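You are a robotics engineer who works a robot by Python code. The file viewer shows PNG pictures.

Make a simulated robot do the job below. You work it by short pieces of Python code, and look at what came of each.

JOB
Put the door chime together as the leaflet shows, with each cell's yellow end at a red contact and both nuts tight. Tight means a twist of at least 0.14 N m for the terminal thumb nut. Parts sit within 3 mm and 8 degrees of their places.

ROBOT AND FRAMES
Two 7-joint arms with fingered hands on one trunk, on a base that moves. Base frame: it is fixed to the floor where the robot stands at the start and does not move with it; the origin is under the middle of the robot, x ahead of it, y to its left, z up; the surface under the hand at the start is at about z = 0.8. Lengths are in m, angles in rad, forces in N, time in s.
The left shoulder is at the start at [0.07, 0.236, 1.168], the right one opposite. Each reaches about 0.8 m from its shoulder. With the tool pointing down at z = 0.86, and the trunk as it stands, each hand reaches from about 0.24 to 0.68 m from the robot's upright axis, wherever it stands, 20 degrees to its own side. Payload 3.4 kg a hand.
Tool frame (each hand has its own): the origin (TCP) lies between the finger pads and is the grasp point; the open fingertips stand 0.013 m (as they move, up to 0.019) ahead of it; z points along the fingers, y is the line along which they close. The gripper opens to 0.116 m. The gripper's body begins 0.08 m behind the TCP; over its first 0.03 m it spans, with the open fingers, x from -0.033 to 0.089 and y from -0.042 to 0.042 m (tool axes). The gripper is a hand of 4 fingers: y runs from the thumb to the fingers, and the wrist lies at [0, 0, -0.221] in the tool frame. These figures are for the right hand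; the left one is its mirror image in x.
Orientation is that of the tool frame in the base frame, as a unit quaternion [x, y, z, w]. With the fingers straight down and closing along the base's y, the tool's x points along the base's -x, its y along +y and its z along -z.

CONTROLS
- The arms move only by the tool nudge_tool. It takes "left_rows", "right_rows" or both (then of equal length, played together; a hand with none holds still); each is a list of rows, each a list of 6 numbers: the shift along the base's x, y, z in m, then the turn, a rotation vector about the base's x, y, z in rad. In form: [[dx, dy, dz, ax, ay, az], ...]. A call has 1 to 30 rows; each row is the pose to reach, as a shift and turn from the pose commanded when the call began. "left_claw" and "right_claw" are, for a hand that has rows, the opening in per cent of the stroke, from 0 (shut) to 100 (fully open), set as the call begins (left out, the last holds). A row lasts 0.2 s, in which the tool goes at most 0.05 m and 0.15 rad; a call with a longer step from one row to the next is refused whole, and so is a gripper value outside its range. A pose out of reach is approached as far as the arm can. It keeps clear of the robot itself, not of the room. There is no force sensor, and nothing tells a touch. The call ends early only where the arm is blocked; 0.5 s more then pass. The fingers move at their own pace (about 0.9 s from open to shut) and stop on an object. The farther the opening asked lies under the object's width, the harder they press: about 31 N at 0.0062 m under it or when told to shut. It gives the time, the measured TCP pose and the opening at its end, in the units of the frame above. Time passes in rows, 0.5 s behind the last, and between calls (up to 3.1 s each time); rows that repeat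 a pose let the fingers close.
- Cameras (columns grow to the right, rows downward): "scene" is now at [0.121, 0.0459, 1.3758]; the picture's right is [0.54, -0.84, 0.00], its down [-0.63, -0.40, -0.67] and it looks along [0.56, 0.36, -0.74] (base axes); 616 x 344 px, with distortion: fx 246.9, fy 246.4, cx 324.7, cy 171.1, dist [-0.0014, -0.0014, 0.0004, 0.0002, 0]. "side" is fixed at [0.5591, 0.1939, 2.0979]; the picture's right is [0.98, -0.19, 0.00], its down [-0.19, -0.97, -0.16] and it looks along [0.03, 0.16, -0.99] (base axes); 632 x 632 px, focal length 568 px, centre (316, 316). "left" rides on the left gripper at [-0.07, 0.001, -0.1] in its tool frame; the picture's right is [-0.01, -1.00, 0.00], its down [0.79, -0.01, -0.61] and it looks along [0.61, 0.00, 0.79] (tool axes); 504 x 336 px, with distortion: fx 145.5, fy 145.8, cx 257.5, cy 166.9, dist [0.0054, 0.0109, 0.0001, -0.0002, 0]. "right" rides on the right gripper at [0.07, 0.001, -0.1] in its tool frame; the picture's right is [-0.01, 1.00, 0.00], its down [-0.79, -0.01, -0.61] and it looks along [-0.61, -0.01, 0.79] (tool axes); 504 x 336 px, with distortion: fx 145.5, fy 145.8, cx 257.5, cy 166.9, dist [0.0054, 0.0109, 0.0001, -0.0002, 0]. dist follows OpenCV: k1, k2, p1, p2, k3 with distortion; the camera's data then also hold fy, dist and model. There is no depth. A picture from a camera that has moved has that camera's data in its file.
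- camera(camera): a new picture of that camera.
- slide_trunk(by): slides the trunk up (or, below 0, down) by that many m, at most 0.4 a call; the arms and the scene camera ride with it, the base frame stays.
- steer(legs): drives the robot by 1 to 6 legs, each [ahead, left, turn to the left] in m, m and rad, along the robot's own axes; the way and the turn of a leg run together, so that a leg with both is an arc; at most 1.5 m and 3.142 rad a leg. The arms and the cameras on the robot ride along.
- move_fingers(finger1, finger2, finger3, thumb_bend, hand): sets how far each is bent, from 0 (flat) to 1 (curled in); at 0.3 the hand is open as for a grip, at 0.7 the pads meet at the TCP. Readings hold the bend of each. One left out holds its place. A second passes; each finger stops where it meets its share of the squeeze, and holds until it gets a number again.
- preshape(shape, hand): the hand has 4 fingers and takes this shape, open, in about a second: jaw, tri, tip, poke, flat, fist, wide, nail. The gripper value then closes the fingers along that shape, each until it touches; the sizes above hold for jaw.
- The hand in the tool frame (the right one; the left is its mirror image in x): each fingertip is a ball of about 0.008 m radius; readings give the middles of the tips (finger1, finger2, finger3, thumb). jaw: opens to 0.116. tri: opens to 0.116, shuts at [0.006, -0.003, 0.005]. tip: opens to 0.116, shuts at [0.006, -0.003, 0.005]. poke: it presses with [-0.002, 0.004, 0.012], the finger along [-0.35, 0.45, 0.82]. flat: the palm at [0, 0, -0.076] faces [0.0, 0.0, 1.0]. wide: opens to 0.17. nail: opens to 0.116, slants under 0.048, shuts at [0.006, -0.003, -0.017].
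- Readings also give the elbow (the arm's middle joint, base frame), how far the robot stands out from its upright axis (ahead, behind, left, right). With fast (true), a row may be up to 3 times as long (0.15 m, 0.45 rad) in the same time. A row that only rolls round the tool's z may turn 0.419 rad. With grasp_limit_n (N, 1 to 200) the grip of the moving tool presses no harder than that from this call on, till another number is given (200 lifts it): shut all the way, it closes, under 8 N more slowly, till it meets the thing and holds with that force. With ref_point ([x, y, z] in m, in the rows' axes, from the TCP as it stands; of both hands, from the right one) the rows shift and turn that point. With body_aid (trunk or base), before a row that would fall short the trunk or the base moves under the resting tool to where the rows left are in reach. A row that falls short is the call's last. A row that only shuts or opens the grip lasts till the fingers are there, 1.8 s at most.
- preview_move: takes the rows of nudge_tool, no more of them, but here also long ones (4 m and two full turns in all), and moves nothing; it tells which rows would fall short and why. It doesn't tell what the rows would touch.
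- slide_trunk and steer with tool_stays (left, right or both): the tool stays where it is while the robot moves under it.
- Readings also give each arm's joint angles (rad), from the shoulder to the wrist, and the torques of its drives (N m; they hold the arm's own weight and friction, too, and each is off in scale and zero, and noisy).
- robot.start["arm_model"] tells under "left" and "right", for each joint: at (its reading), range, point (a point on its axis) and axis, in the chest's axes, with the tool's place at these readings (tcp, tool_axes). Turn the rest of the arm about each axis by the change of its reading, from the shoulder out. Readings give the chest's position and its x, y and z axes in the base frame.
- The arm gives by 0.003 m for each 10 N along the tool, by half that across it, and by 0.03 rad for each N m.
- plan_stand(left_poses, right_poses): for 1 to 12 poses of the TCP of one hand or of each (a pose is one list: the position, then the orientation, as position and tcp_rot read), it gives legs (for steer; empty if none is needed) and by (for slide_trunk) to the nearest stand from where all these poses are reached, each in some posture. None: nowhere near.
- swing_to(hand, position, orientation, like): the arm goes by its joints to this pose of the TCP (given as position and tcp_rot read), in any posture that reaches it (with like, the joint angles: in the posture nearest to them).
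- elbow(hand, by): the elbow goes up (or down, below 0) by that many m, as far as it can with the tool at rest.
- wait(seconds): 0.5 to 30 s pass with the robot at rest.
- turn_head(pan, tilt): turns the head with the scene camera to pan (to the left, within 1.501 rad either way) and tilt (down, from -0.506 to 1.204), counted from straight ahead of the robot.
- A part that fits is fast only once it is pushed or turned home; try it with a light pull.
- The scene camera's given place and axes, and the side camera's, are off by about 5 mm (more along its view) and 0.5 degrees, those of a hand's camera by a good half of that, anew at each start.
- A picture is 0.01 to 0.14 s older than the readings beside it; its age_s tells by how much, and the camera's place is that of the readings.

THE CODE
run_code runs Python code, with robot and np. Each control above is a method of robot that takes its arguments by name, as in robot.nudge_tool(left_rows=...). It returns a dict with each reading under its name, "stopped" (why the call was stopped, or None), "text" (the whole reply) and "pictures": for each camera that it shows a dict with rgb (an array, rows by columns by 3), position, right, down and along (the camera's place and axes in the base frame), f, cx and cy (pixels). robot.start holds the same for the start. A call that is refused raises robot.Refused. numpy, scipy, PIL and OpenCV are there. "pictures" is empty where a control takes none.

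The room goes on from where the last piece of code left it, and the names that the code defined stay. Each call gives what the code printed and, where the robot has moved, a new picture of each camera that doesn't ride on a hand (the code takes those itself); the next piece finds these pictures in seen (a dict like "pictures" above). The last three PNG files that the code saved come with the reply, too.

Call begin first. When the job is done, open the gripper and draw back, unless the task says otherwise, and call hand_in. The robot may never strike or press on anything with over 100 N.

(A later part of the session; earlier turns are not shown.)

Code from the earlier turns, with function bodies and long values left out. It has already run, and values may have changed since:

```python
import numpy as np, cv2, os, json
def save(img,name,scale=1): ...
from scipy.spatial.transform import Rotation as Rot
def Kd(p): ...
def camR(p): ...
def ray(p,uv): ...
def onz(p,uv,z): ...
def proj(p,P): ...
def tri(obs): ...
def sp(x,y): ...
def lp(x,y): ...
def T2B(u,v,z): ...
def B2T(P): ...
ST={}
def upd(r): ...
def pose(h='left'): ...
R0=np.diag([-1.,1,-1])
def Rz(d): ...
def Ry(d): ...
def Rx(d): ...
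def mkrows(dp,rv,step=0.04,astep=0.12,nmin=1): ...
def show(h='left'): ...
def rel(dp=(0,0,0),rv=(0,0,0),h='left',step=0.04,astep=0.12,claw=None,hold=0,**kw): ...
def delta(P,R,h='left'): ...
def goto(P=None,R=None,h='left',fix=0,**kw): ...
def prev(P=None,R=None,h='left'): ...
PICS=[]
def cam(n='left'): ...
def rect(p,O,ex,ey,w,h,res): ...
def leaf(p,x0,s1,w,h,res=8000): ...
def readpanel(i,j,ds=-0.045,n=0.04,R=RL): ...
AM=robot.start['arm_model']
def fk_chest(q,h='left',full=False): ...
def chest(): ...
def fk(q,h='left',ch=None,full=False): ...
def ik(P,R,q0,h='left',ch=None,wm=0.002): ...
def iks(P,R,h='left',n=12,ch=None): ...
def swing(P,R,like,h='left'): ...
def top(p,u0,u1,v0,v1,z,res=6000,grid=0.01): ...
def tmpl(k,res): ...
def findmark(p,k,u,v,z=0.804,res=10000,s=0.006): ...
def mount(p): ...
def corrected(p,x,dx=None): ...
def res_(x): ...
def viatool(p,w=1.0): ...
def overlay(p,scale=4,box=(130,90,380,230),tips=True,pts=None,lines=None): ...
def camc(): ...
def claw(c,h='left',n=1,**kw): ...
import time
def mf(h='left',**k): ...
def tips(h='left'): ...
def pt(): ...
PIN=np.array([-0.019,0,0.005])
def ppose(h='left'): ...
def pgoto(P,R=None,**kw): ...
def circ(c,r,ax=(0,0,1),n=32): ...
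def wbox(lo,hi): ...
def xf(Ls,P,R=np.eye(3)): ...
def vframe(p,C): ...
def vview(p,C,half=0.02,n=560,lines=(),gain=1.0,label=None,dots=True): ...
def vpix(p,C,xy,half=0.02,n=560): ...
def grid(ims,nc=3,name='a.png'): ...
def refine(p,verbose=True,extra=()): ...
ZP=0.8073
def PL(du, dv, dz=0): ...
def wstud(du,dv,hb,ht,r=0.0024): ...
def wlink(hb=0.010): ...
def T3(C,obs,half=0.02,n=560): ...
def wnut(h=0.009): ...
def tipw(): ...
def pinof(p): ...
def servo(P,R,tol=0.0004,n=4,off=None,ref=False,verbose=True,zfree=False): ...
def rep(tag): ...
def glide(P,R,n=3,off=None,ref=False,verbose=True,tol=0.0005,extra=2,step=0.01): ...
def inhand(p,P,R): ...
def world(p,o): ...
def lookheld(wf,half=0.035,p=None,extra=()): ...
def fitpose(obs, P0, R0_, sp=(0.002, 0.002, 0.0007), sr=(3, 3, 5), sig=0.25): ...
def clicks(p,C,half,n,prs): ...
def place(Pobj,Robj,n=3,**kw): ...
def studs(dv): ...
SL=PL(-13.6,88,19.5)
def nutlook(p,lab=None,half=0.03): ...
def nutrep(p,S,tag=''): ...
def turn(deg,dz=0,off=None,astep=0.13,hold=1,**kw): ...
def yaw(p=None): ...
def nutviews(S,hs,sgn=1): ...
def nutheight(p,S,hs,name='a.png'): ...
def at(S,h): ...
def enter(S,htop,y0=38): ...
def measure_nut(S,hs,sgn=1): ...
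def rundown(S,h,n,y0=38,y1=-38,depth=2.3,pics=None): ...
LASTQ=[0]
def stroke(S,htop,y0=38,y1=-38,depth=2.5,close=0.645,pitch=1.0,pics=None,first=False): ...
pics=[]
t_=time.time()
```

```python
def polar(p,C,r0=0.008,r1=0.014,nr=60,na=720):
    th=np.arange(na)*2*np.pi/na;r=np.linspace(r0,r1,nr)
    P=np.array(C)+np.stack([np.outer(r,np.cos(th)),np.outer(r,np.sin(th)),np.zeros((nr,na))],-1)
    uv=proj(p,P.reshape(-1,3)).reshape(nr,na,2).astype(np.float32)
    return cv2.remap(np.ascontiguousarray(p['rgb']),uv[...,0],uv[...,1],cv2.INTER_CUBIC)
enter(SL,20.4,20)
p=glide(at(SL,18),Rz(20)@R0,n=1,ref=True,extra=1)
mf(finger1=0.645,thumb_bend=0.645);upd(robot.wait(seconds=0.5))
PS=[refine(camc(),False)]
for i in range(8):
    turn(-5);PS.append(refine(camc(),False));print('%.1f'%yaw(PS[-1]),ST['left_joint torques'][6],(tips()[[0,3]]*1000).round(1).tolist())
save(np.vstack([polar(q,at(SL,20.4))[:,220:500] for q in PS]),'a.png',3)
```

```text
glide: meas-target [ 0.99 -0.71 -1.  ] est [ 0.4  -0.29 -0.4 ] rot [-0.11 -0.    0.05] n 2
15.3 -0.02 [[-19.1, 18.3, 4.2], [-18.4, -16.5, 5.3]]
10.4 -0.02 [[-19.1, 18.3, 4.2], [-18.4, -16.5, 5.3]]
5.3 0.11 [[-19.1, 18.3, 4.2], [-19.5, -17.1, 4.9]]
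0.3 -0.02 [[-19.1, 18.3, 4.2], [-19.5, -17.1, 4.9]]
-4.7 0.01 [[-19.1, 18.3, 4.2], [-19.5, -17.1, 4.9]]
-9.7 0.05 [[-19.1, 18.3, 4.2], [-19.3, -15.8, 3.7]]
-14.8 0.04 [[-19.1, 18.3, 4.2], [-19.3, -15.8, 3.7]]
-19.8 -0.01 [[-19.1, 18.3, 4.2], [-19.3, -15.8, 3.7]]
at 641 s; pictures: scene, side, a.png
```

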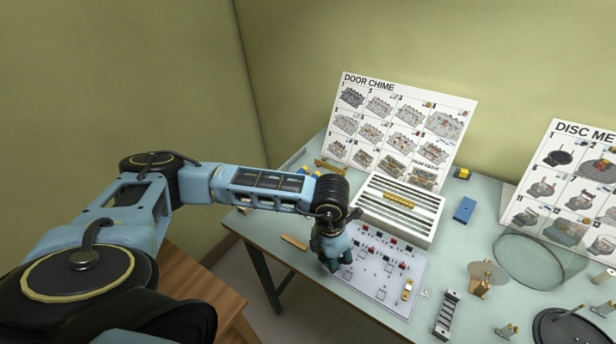

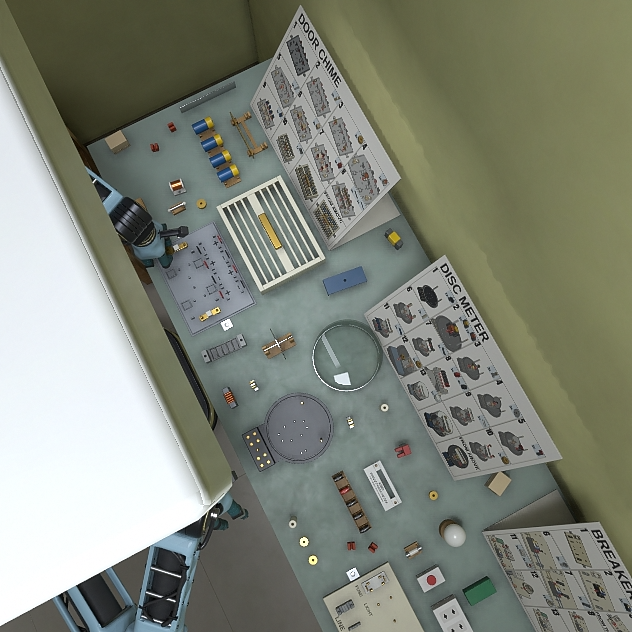

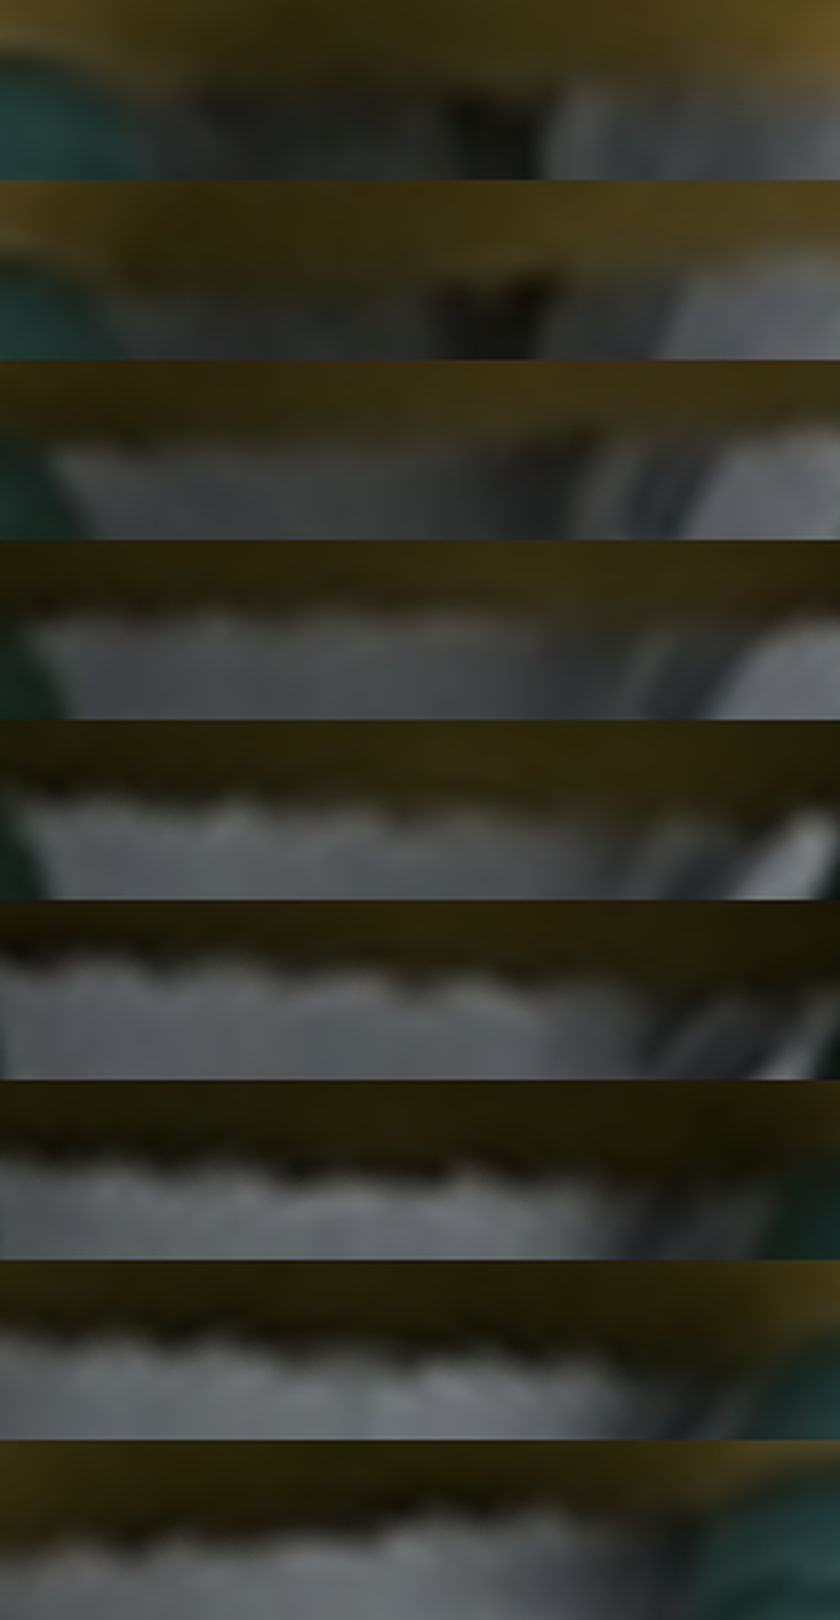

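```python
from scipy.ndimage import gaussian_filter1d
def knurl(p,C):
    im=polar(p,C,0.0092,0.0130,40).astype(float)
    b=im[...,2];y=yaw(p)
    idx=(np.arange(int((180+y-48)*2),int((180+y+48)*2)))%720
    b=b[:,idx];lo=gaussian_filter1d(b[:5].mean(0),10);hi=gaussian_filter1d(b[-5:].mean(0),3)
    e=np.clip((b-lo)/np.maximum(hi-lo,15),0,1).mean(0)*np.clip((hi-lo)/40,0,1)
    e=e-gaussian_filter1d(e,16);w=np.hanning(len(e))**0.5
    z=np.sum(w*e*np.exp(1j*18*idx*np.pi/360))/w.sum()
    return np.degrees(np.angle(z))/18,abs(z)
for q in PS: print('%.1f'%yaw(q),np.round(knurl(q,at(SL,20.4)),3))
def tq7(n=6):
    return np.mean([upd(robot.wait(seconds=0.5))['left_joint torques'][6] for i in range(n)])
def tighten(S,h,limit,y0,y1,step=-4,close=0.66,depth=3.0,qstop=0.25):
    mf(finger1=0.59,thumb_bend=0.59)
    turn(y0-yaw(),hold=0,grasp_limit_n=limit)
    glide(at(S,h-depth),Rz(y0)@R0,n=1,ref=True,extra=2,verbose=False)
    qf=tq7()
    mf(finger1=close,thumb_bend=close);upd(robot.wait(seconds=1))
    q=tq7();p=refine(camc(),False);out=[p]
    print('free %.3f grip %.3f'%(qf,q),'w',ST['left_width'],'yaw %.1f'%yaw(p),np.round(knurl(p,at(S,h)),3),(tips()[[0,3]]*1000).round(1).tolist())
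    for y in np.arange(y0+step,y1-0.01,step):
        turn(step);q=tq7(4);p=refine(camc(),False);out.append(p)
        print('cmd %.0f yaw %.1f'%(y,yaw(p)),'tq %.3f'%(q-qf),'knurl',np.round(knurl(p,at(S,h)),3),'w',ST['left_width'],(tips()[[0,3]]*1000).round(1).tolist())
        if abs(q-qf)>qstop: break
    return out
PS=tighten(SL,20.4,14,8,-28)
save(np.vstack([polar(q,at(SL,20.4))[:,220:500] for q in PS]),'a.png',2.5)
```

```text
20.1 [5.725 0.024]
15.3 [-0.403  0.002]
10.4 [-9.11   0.019]
5.3 [3.576 0.004]
0.3 [7.614 0.018]
-4.7 [8.831 0.024]
-9.7 [8.345 0.021]
-14.8 [8.125 0.018]
-19.8 [0.652 0.019]
free 0.047 grip 0.100 w 0.0183 yaw 7.7 [-7.717  0.013] [[-19.9, 18.9, 6.9], [-18.3, -13.5, 5.2]]
cmd 4 yaw 3.8 tq 0.051 knurl [3.559 0.017] w 0.0184 [[-19.2, 17.6, 6.1], [-17.8, -15.3, 4.7]]
cmd 0 yaw -0.2 tq 0.038 knurl [1.106 0.017] w 0.0178 [[-19.2, 17.6, 6.1], [-18.8, -13.9, 5.0]]
cmd -4 yaw -4.2 tq 0.061 knurl [5.805 0.02 ] w 0.0177 [[-19.2, 17.6, 6.1], [-18.8, -13.9, 5.0]]
cmd -8 yaw -8.2 tq 0.046 knurl [5.356 0.02 ] w 0.0177 [[-19.2, 17.6, 6.1], [-18.8, -13.9, 5.0]]
cmd -12 yaw -12.4 tq 0.043 knurl [0.649 0.023] w 0.0174 [[-19.2, 17.6, 6.1], [-17.8, -14.6, 4.1]]
cmd -16 yaw -16.0 tq 0.023 knurl [1.687 0.023] w 0.0174 [[-19.2, 17.6, 6.1], [-17.8, -14.6, 4.1]]
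cmd -20 yaw -20.0 tq 0.026 knurl [-2.067  0.02 ] w 0.0174 [[-19.2, 17.6, 6.1], [-17.8, -14.6, 4.1]]
cmd -24 yaw -24.1 tq 0.053 knurl [-4.636  0.021] w 0.0174 [[-19.2, 17.6, 6.1], [-17.8, -14.6, 4.1]]
cmd -28 yaw -28.3 tq 0.031 knurl [8.178 0.014] w 0.0175 [[-19.2, 17.6, 6.1], [-17.8, -14.6, 4.1]]
at 678 s; pictures: scene, side, a.png
```

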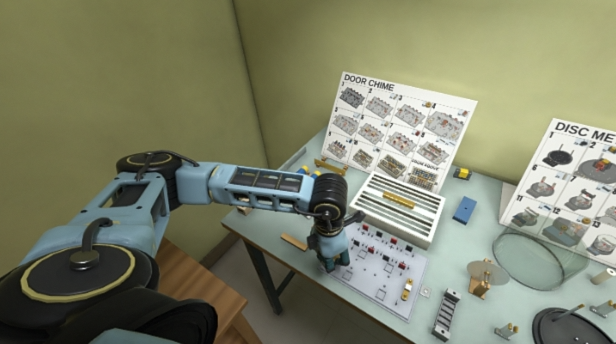

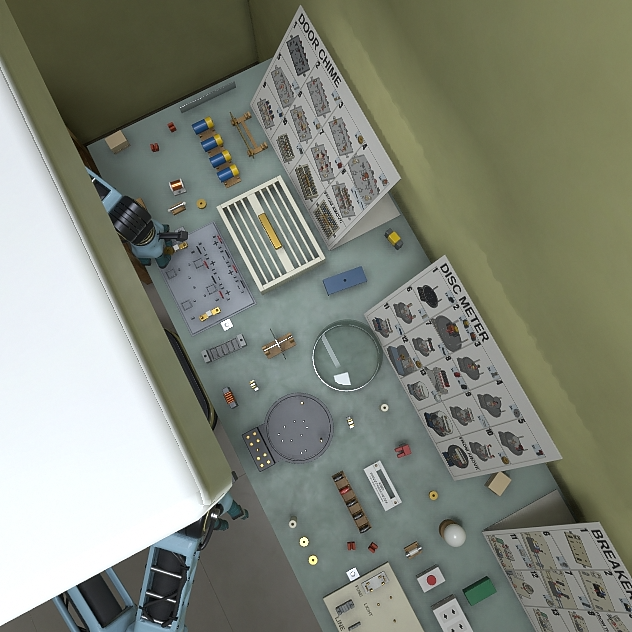

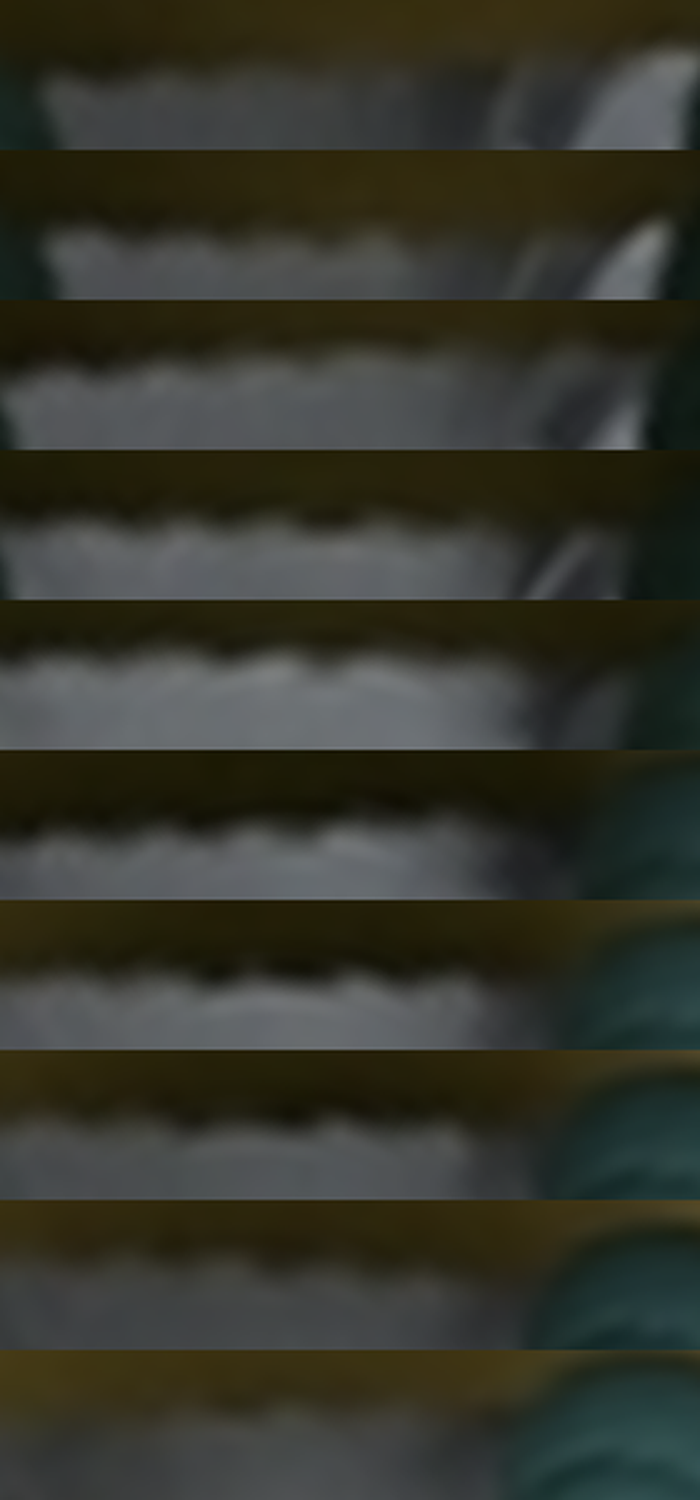

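```python
def knurl(p,C,span=46,ret=False):
    C=np.array(C,float).copy();y=yaw(p)
    idx=(np.arange(int((180+y-span)*2),int((180+y+span)*2)))%720;th=idx*np.pi/360
    for it in range(3):
        im=polar(p,C,0.009,0.013,41).astype(float);b=im[...,2][:,idx]
        lo=gaussian_filter1d(b[:6].mean(0),6);hi=gaussian_filter1d(b[-7:-2].mean(0),2)
        con=hi-lo
        e=0.009+0.004*(1-np.clip((b-lo)/np.maximum(con,5),0,1).mean(0))
        w=np.clip((con-15)/40,0,1)*np.clip(1-np.abs(im[-4,idx,1]-im[-4,idx,0])/15,0,1)
        w=np.minimum(w,gaussian_filter1d(w,5))
        A=np.c_[np.cos(th),np.sin(th),np.cos(18*th),np.sin(18*th)]
        x=np.linalg.lstsq(A*w[:,None],(e-0.0109)*w,rcond=None)[0]
        if it<2: C[:2]+=np.clip(x[:2],-0.001,0.001)
    out=(np.degrees(np.arctan2(x[3],x[2]))/18,np.hypot(x[2],x[3])*1000,w.mean())
    return (out,C) if ret else out
rows=[]
for q in PS:
    o,Cc=knurl(q,at(SL,20.4),ret=True);print('%.1f'%yaw(q),np.round(o,2),((Cc-SL)*1000).round(2)[:2]);rows.append(polar(q,Cc)[10:50,220:500])
old=[refine(x,False) for x in PICS if x.get('name')=='left' and 0][:0]
save(np.vstack(rows),'a.png',3)
def jac(q,pt):
    m=AM['left'];R=np.eye(3);t=np.zeros(3);c,A=chest();J=[]
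    for i in range(7):
        a=np.array(m['axis'][i]);a=a/np.linalg.norm(a);p0=np.array(m['point'][i])
        aw=A@R@a;pw=c+A@(R@p0+t);J.append(np.r_[np.cross(aw,pt-pw),aw])
        Ri=Rot.from_rotvec(a*(q[i]-m['at'][i])).as_matrix();t=t+R@(p0-Ri@p0);R=R@Ri
    return np.array(J)
q=ST['left_joint angles'];Pf,Rf=fk(q);print(jac(q,Pf+Rf@PIN).round(3))
```

```text
7.7 [-9.25  0.14  0.53] [0.03 0.16]
3.8 [-4.97  0.18  0.69] [-0.73  0.07]
-0.2 [-5.99  0.17  0.74] [0.63 0.4 ]
-4.2 [-4.62  0.18  0.73] [-0.33 -0.25]
-8.2 [-5.53  0.17  0.68] [ 0.54 -0.28]
-12.4 [-6.85  0.18  0.72] [-0.23  0.59]
-16.0 [-8.52  0.17  0.75] [-0.4   0.05]
-20.0 [7.38 0.16 0.76] [-0.23 -0.08]
-24.1 [3.48 0.17 0.78] [-0.01 -0.46]
-28.3 [0.22 0.12 0.59] [0.38 0.28]
[[ 0.345 -0.     0.317  0.002 -1.    -0.003]
 [ 0.048  0.452 -0.029  0.533 -0.001  0.846]
 [ 0.308 -0.067  0.293 -0.454 -0.844  0.284]
 [-0.222 -0.255  0.121 -0.381 -0.104 -0.919]
 [-0.204 -0.095 -0.011 -0.425  0.902  0.074]
 [-0.097  0.205 -0.016  0.905  0.426 -0.002]
 [ 0.009  0.017 -0.     0.     0.003  1.   ]]
at 678 s; pictures: a.png
```

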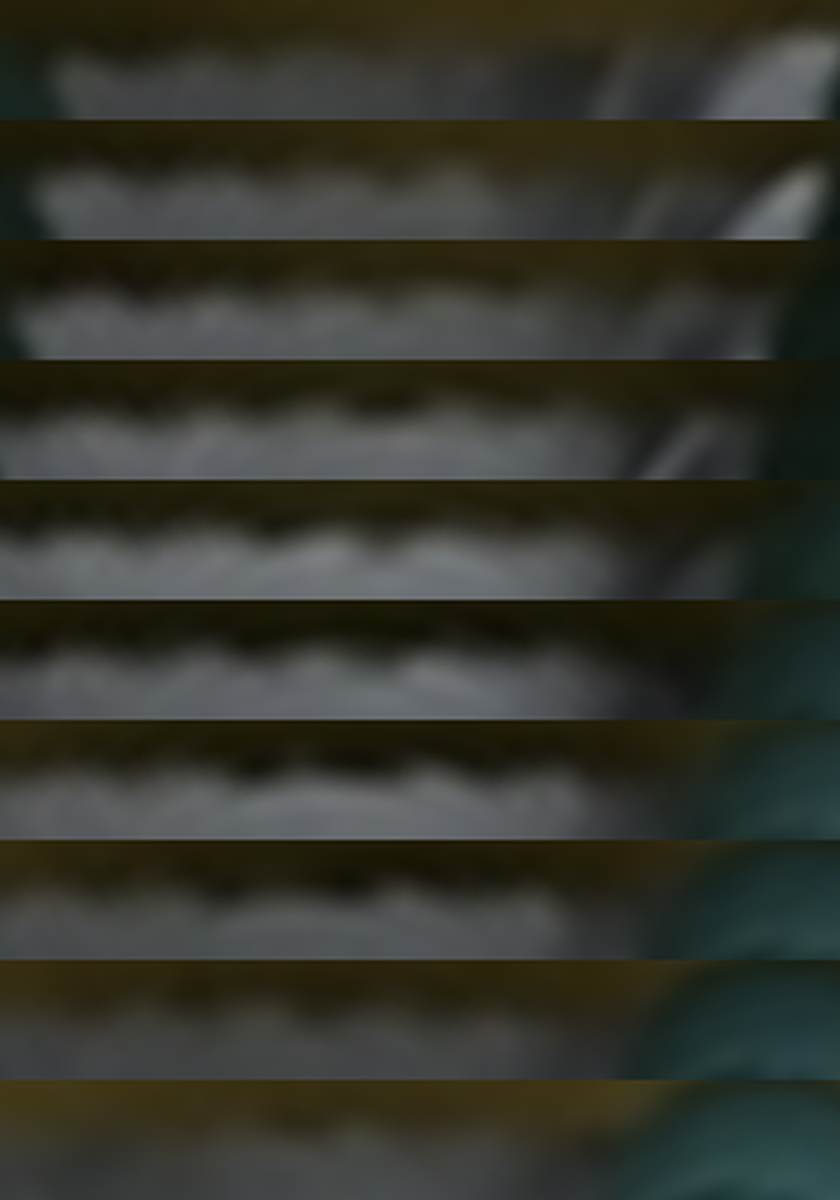

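```python
def tqs(n=4):
    return np.mean([ST['left_joint torques']]+[upd(robot.wait(seconds=0.5))['left_joint torques'] for i in range(n-1)],0)
def wrench(dt):
    q=ST['left_joint angles'];Pf,Rf=fk(q);J=jac(q,Pf+Rf@PIN)
    A=J[:,[0,1,2,5]];w=1/np.array([0.5,0.5,0.4,0.4,0.06,0.06,0.02])
    return np.linalg.lstsq(A*w[:,None],dt*w,rcond=None)[0]
def baseline(S,h,y0,y1,step=-6,depth=3.0):
    mf(finger1=0.59,thumb_bend=0.59)
    turn(y0-yaw(),hold=0)
    glide(at(S,h-depth),Rz(y0)@R0,n=1,ref=True,extra=1,verbose=False)
    ys=[];T=[]
    for y in np.arange(y0+step,y1-0.01,step):
        turn(step);ys.append(y);T.append(tqs())
    T=np.array(T);print(T.round(2));co=np.polyfit(ys,T,1)
    return co
def tighten(S,h,limit,y0,y1,co,step=-6,close=0.66,depth=3.0,qstop=0.25):
    mf(finger1=0.59,thumb_bend=0.59)
    turn(y0-yaw(),hold=0,grasp_limit_n=limit)
    glide(at(S,h-depth),Rz(y0)@R0,n=1,ref=True,extra=2,verbose=False)
    mf(finger1=close,thumb_bend=close);upd(robot.wait(seconds=1.5))
    out=[]
    for i,y in enumerate(np.arange(y0,y1-0.01,step)):
        if i: turn(step)
        w=wrench(tqs()-(co[0]*y+co[1]));p=refine(camc(),False);out.append(p)
        print('cmd %.0f yaw %.1f'%(y,yaw(p)),'F',w[:3].round(1),'Tz %.3f'%w[3],'knurl',np.round(knurl(p,at(S,h)),2),'w',ST['left_width'],(tips()[[0,3]]*1000).round(1).tolist())
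        if w[3]<-qstop: break
    return out
COL=baseline(SL,20.4,26,-28)
PS=tighten(SL,20.4,14,26,-28,COL)
grid([vview(q,at(SL,20.4),0.025,400,gain=1.5) for q in PS],4)
```

```text
[[ 8.64  2.09  4.8   2.52  0.02 -0.04  0.04]
 [ 8.6   1.94  4.66  2.45  0.04 -0.04  0.05]
 [ 8.43  2.11  4.81  2.46  0.   -0.05  0.06]
 [ 8.44  1.88  4.72  2.5  -0.   -0.06  0.05]
 [ 8.45  2.3   4.8   2.43 -0.02 -0.06  0.04]
 [ 8.46  1.98  4.85  2.4  -0.   -0.08  0.06]
 [ 8.52  1.99  4.9   2.38  0.04 -0.05  0.06]
 [ 8.67  2.18  4.8   2.32  0.06 -0.06  0.05]
 [ 8.5   2.04  4.81  2.24  0.04 -0.04  0.06]]
cmd 26 yaw 25.7 F [-1.4  5.1 -0.1] Tz 0.005 knurl [0.01 0.17 0.18] w 0.0179 [[-18.8, 19.1, 5.7], [-19.0, -14.0, 4.8]]
cmd 20 yaw 19.7 F [-1.   4.3 -0.7] Tz -0.022 knurl [0.46 0.13 0.27] w 0.0179 [[-18.8, 19.1, 5.7], [-19.0, -14.0, 4.8]]
cmd 14 yaw 13.8 F [-1.1  4.5 -0.4] Tz -0.023 knurl [5.09 0.24 0.34] w 0.0176 [[-18.8, 19.1, 5.7], [-19.0, -14.0, 4.8]]
cmd 8 yaw 7.7 F [-0.8  5.2 -0.1] Tz -0.056 knurl [-3.52  0.08  0.58] w 0.0173 [[-18.9, 18.9, 5.0], [-19.0, -14.0, 4.8]]
cmd 2 yaw 1.8 F [-1.1  4.4  0.1] Tz -0.053 knurl [-4.7   0.17  0.73] w 0.0171 [[-18.9, 18.9, 5.0], [-18.6, -12.6, 5.3]]
cmd -4 yaw -4.1 F [-0.8  5.1 -0.1] Tz -0.076 knurl [-7.29  0.17  0.71] w 0.0171 [[-18.9, 18.9, 5.0], [-19.0, -13.2, 5.2]]
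cmd -10 yaw -10.2 F [0.  4.3 0. ] Tz -0.078 knurl [8.58 0.15 0.72] w 0.0171 [[-18.9, 18.9, 5.0], [-19.4, -13.3, 5.6]]
cmd -16 yaw -16.1 F [0.6 3.8 1.3] Tz -0.093 knurl [4.69 0.18 0.72] w 0.0171 [[-18.9, 18.9, 5.0], [-19.4, -13.3, 5.6]]
cmd -22 yaw -21.9 F [ 1.1  3.8 -0. ] Tz -0.087 knurl [-0.77  0.17  0.78] w 0.0175 [[-18.9, 18.9, 5.0], [-19.4, -13.3, 5.6]]
cmd -28 yaw -28.2 F [ 0.7  3.6 -0.2] Tz -0.103 knurl [-6.02  0.1   0.64] w 0.0175 [[-18.9, 18.9, 5.0], [-19.4, -13.3, 5.6]]
at 730 s; pictures: scene, side, a.png
```

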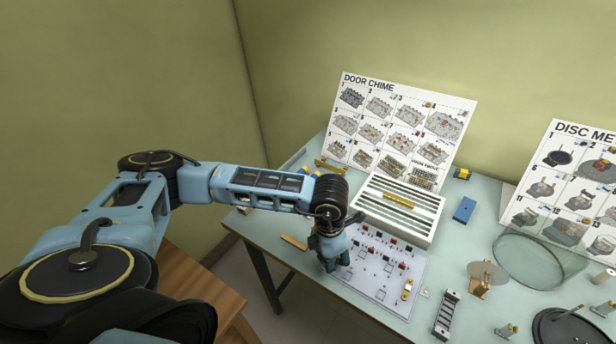

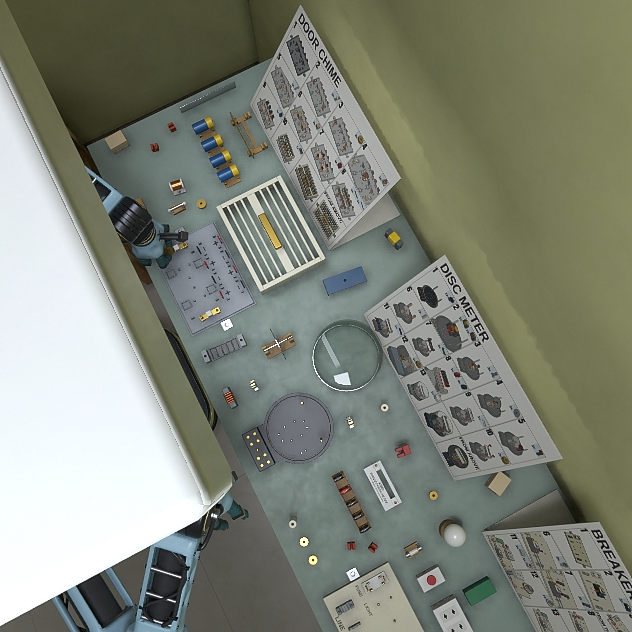

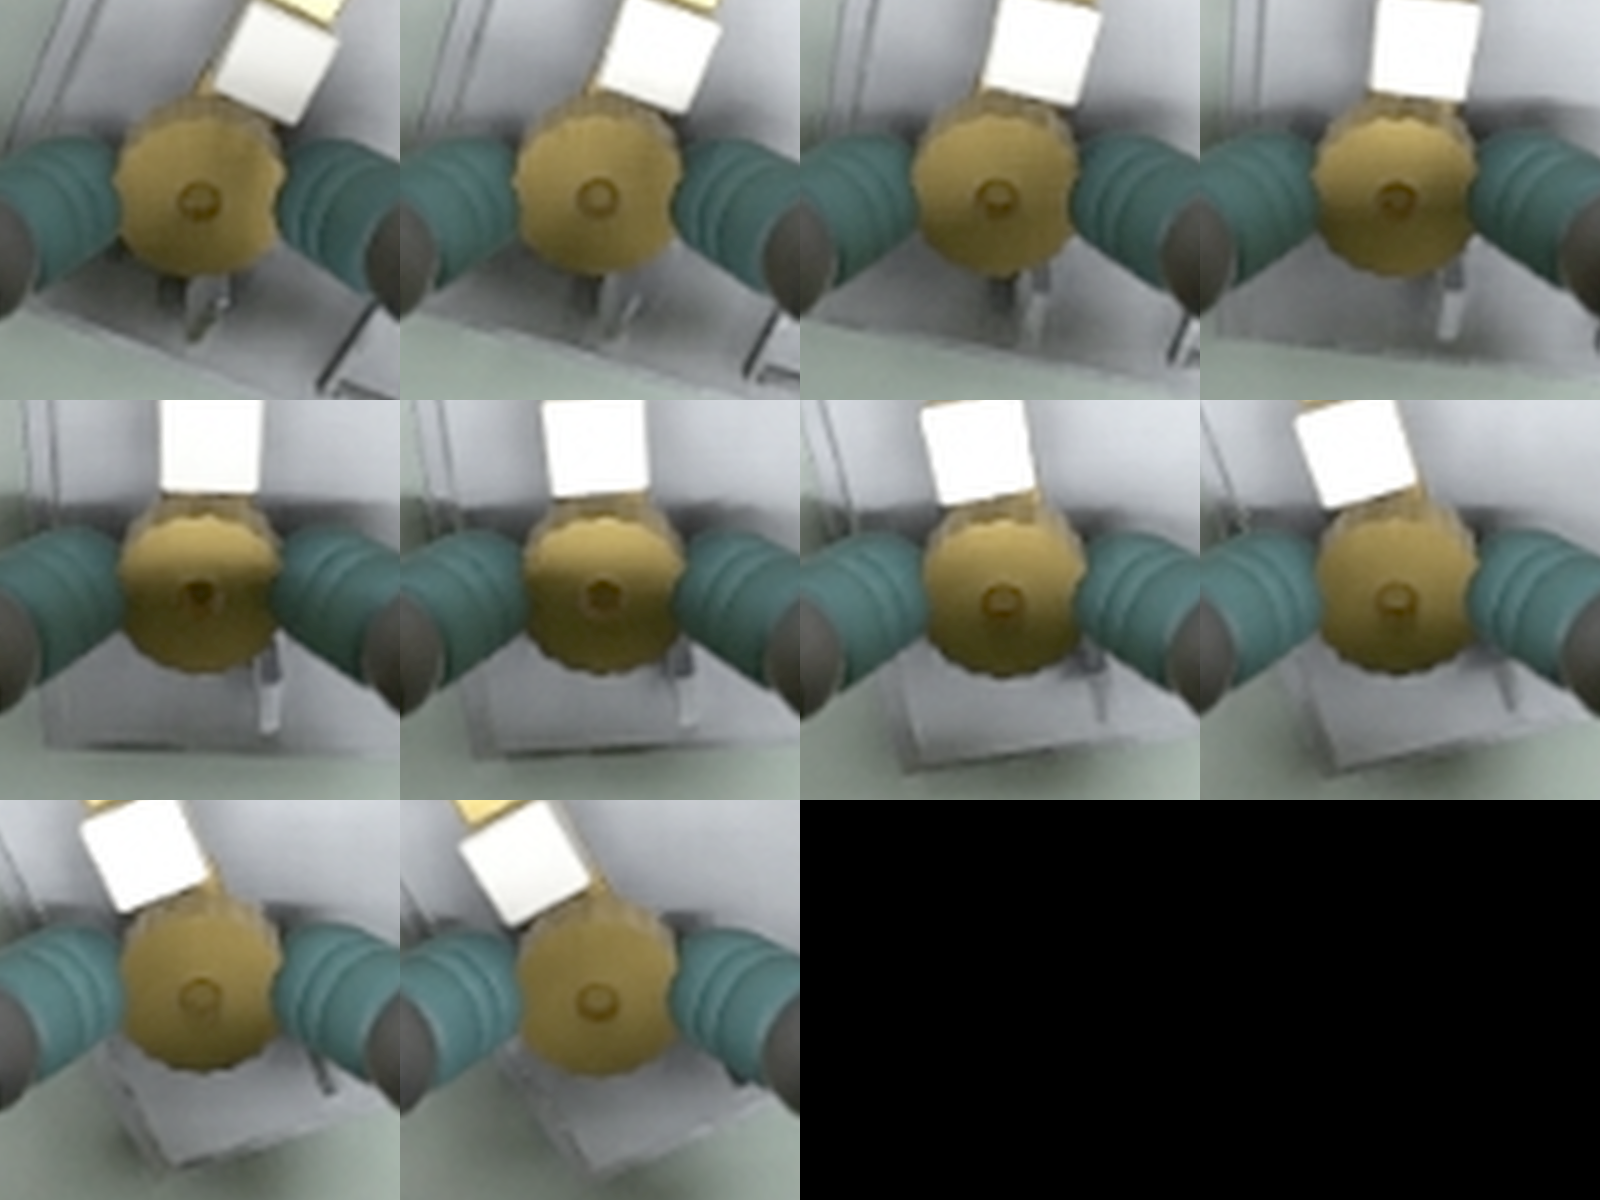

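```python
def tighten(S,h,limit,y0,y1,co,step=-6,close=(0.66,0.66),depth=3.0,qstop=0.25):
    mf(finger1=0.59,thumb_bend=0.59)
    turn(y0-yaw(),hold=0,grasp_limit_n=limit)
    glide(at(S,h-depth),Rz(y0)@R0,n=1,ref=True,extra=2,verbose=False)
    mf(finger1=close[0],thumb_bend=close[1]);upd(robot.wait(seconds=1.5))
    out=[]
    for i,y in enumerate(np.arange(y0,y1-0.01,step)):
        if i: turn(step)
        T=[ST['left_joint torques']]+[upd(robot.wait(seconds=0.5))['left_joint torques'] for k in range(3)]
        ws=np.array([wrench(np.array(t)-(co[0]*y+co[1])) for t in T]);w=ws.mean(0)
        p=refine(camc(),False);out.append(p)
        print('cmd %.0f yaw %.1f'%(y,yaw(p)),'F',w[:3].round(1),'Tz %.3f'%w[3],ws[:,3].round(2),'knurl',np.round(knurl(p,at(S,h)),2),'w',ST['left_width'],(tips()[[0,3]]*1000).round(1).tolist())
        if w[3]<-qstop: break
    return out
PS=tighten(SL,20.2,22,26,-28,COL,close=(0.675,0.66),qstop=0.2)
grid([vview(q,at(SL,20.2),0.025,400,gain=1.5) for q in PS],4)
```

```text
cmd 26 yaw 25.8 F [-1.7  4.1  0.4] Tz 0.032 [0.02 0.04 0.04 0.03] knurl [-3.6   0.14  0.16] w 0.0177 [[-19.1, 19.5, 5.4], [-18.7, -14.3, 5.4]]
cmd 20 yaw 19.9 F [-1.3  4.   0. ] Tz -0.028 [-0.04 -0.01 -0.01 -0.05] knurl [2.74 0.11 0.29] w 0.0173 [[-18.7, 18.2, 5.6], [-18.7, -14.3, 5.4]]
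cmd 14 yaw 13.8 F [-1.4  4.3  0.3] Tz -0.070 [-0.09 -0.06 -0.06 -0.06] knurl [7.97 0.2  0.33] w 0.0172 [[-19.9, 19.5, 5.5], [-18.7, -14.3, 5.4]]
cmd 8 yaw 8.2 F [-0.9  4.5  0. ] Tz -0.100 [-0.1  -0.09 -0.1  -0.11] knurl [-8.99  0.17  0.49] w 0.0173 [[-19.9, 19.5, 5.5], [-19.5, -13.2, 5.5]]
cmd 2 yaw 2.0 F [-1.   4.3 -0.7] Tz -0.110 [-0.14 -0.08 -0.11 -0.1 ] knurl [-9.57  0.13  0.68] w 0.0172 [[-19.9, 19.5, 5.5], [-19.5, -13.5, 4.9]]
cmd -4 yaw -3.8 F [-1.9  4.7 -0.2] Tz -0.082 [-0.11 -0.07 -0.07 -0.08] knurl [6.75 0.15 0.71] w 0.0173 [[-19.9, 19.5, 5.5], [-19.5, -13.5, 4.9]]
cmd -10 yaw -10.1 F [-3.6  5.5  0.6] Tz -0.061 [-0.08 -0.06 -0.06 -0.04] knurl [7.35 0.16 0.73] w 0.0173 [[-19.9, 19.5, 5.5], [-19.8, -13.4, 3.6]]
cmd -16 yaw -15.9 F [-1.5  1.9  0.2] Tz -0.013 [-0.12 -0.04  0.02  0.09] knurl [9.56 0.19 0.76] w 0.0181 [[-19.1, 18.2, 5.9], [-20.7, -14.9, 4.5]]
cmd -22 yaw -21.8 F [1.  3.6 1.8] Tz -0.004 [-0.03  0.   -0.02  0.02] knurl [8.77 0.16 0.77] w 0.0174 [[-19.1, 18.2, 5.9], [-20.3, -14.0, 2.9]]
cmd -28 yaw -27.9 F [1.8 3.5 1.4] Tz -0.055 [-0.05 -0.07 -0.06 -0.04] knurl [9.42 0.1  0.66] w 0.0172 [[-19.1, 18.2, 5.9], [-20.9, -14.1, 3.8]]
at 758 s; pictures: scene, side, a.png
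```

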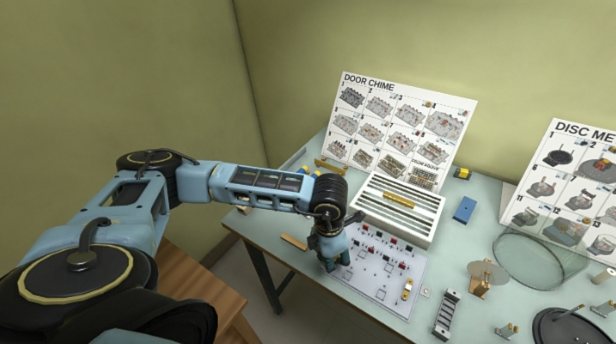

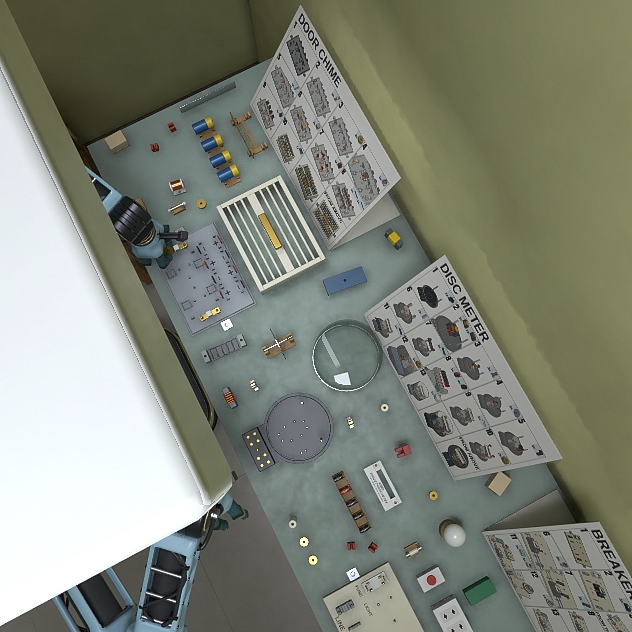

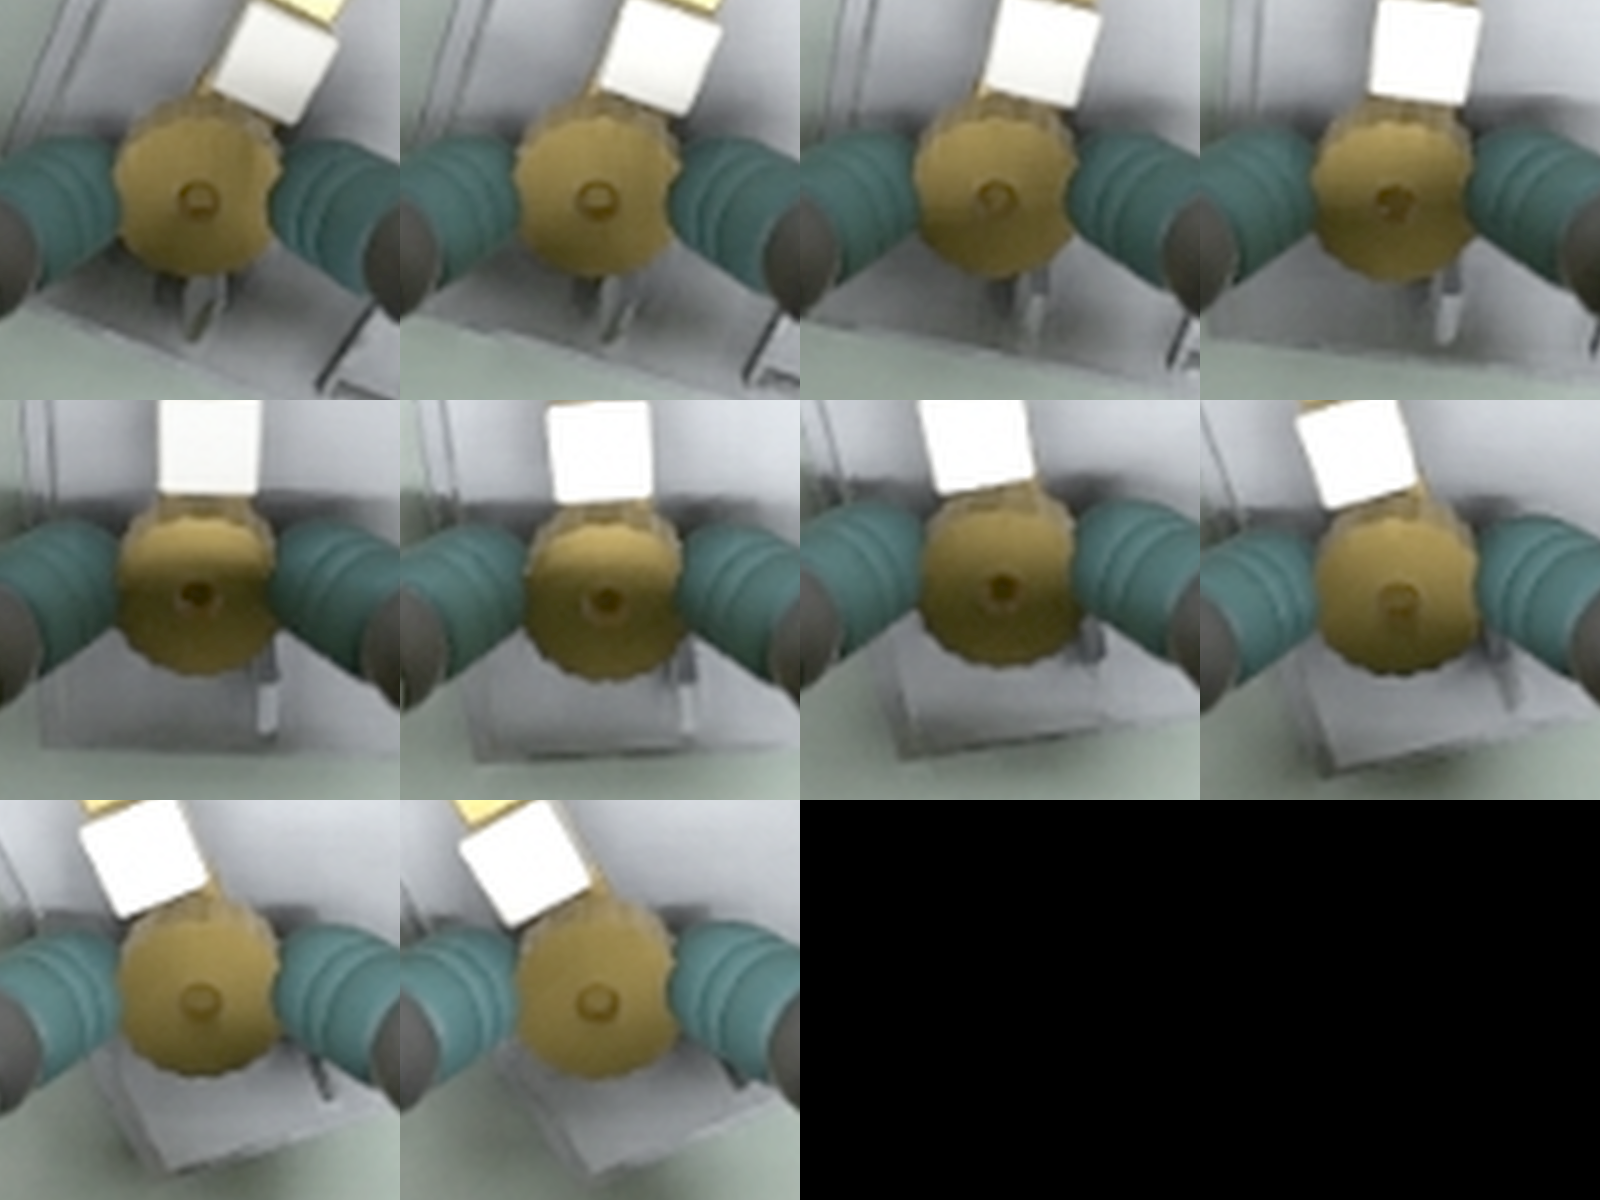

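```python
mf(finger1=0.59,thumb_bend=0.59)
rel([0,0,0.06],step=0.01)
def uncurl():
    mf(finger3=0.5);upd(robot.wait(seconds=1.5));mf(finger2=0.5);upd(robot.wait(seconds=2));pt()
def curl():
    mf(finger1=0.55,thumb_bend=0.55,finger2=0.55,finger3=0.3)
    mf(finger2=1.0);upd(robot.wait(seconds=2.5));mf(finger3=0.88);upd(robot.wait(seconds=3));pt()
uncurl()
upd(robot.preshape(shape='jaw',hand='left'));claw(29,n=5);pt()
def tightenC(S,h,limit,y0,y1,co,step=-6,depth=3.5,qstop=0.2,first=False):
    if not first:
        claw(29,n=3);turn(y0-yaw(),hold=0)
    glide(at(S,h-depth),Rz(y0)@R0,n=3 if first else 1,ref=True,extra=2,verbose=False)
    claw(0,n=8,grasp_limit_n=limit);upd(robot.wait(seconds=1))
    out=[]
    for i,y in enumerate(np.arange(y0,y1-0.01,step)):
        if i: turn(step)
        T=[ST['left_joint torques']]+[upd(robot.wait(seconds=0.5))['left_joint torques'] for k in range(3)]
        ws=np.array([wrench(np.array(t)-(co[0]*y+co[1])) for t in T]);w=ws.mean(0)
        p=refine(camc(),False);out.append(p)
        print('cmd %.0f yaw %.1f'%(y,yaw(p)),'F',w[:3].round(1),'Tz %.3f'%w[3],ws[:,3].round(2),'knurl',np.round(knurl(p,at(S,h)),2),'w',ST['left_width'],(tips()[[0,3]]*1000).round(1).tolist())
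        if w[3]<-qstop or np.linalg.norm(w[:3])>20: break
    return out
pgoto(at(SL,45),Rz(20)@R0)
PS=tightenC(SL,20.2,25,20,-28,COL,first=True)
grid([vview(q,at(SL,20.2),0.03,400,gain=1.5) for q in PS],4)
```

```text
0.0336 [0.59, 0.5, 0.5, 0.59] [[-19.3, 23.7, 5.7], [19.4, 36.6, 4.5], [18.6, -36.7, 4.8], [-19.2, -23.5, 5.0]]
0.0327 [0.59, 0.59, 0.58, 0.59] [[-18.9, 25.1, 5.4], [19.0, 25.2, 5.2], [18.5, -24.8, 5.1], [-18.5, -24.8, 5.0]]
cmd 20 yaw 20.1 F [-0.3  0.   2.1] Tz 0.072 [0.07 0.06 0.06 0.1 ] knurl [2.62 0.08 0.22] w 0.0128 [[-19.0, 15.4, 3.7], [-17.6, -15.2, 3.5]]
cmd 14 yaw 14.6 F [ 0.9 -0.   2.2] Tz -0.058 [-0.1  -0.04 -0.03 -0.06] knurl [5.45 0.18 0.26] w 0.0128 [[-19.0, 15.4, 3.7], [-19.1, -14.8, 2.9]]
cmd 8 yaw 8.5 F [-0.1  1.3  2. ] Tz -0.134 [-0.15 -0.09 -0.13 -0.16] knurl [7.21 0.19 0.42] w 0.0128 [[-19.0, 15.4, 3.7], [-19.1, -14.8, 2.9]]
cmd 2 yaw 2.7 F [ 0.1 -0.4  2.2] Tz -0.135 [-0.12 -0.12 -0.15 -0.15] knurl [1.96 0.12 0.7 ] w 0.0129 [[-19.0, 15.4, 3.7], [-19.1, -14.8, 2.9]]
cmd -4 yaw -3.5 F [-0.1  0.8  2. ] Tz -0.158 [-0.19 -0.16 -0.13 -0.16] knurl [-3.5   0.15  0.76] w 0.0129 [[-19.8, 15.3, 4.1], [-19.1, -14.8, 2.9]]
cmd -10 yaw -9.5 F [0.9 0.7 2. ] Tz -0.170 [-0.16 -0.18 -0.18 -0.16] knurl [-9.32  0.15  0.75] w 0.0129 [[-19.8, 15.3, 4.1], [-19.1, -14.8, 2.9]]
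cmd -16 yaw -15.5 F [1.  0.8 2. ] Tz -0.159 [-0.14 -0.13 -0.18 -0.18] knurl [5.72 0.17 0.78] w 0.0129 [[-19.8, 15.3, 4.1], [-19.1, -14.8, 2.9]]
cmd -22 yaw -21.4 F [-1.4 -0.2  1.6] Tz -0.174 [-0.15 -0.18 -0.17 -0.2 ] knurl [0.62 0.15 0.75] w 0.0126 [[-19.8, 15.3, 4.1], [-18.2, -14.6, 4.2]]
cmd -28 yaw -27.3 F [-0.8 -1.6  1.6] Tz -0.185 [-0.18 -0.18 -0.2  -0.18] knurl [-5.64  0.14  0.61] w 0.0125 [[-19.8, 15.3, 4.1], [-18.2, -14.6, 4.2]]
at 798 s; pictures: scene, side, a.png
```

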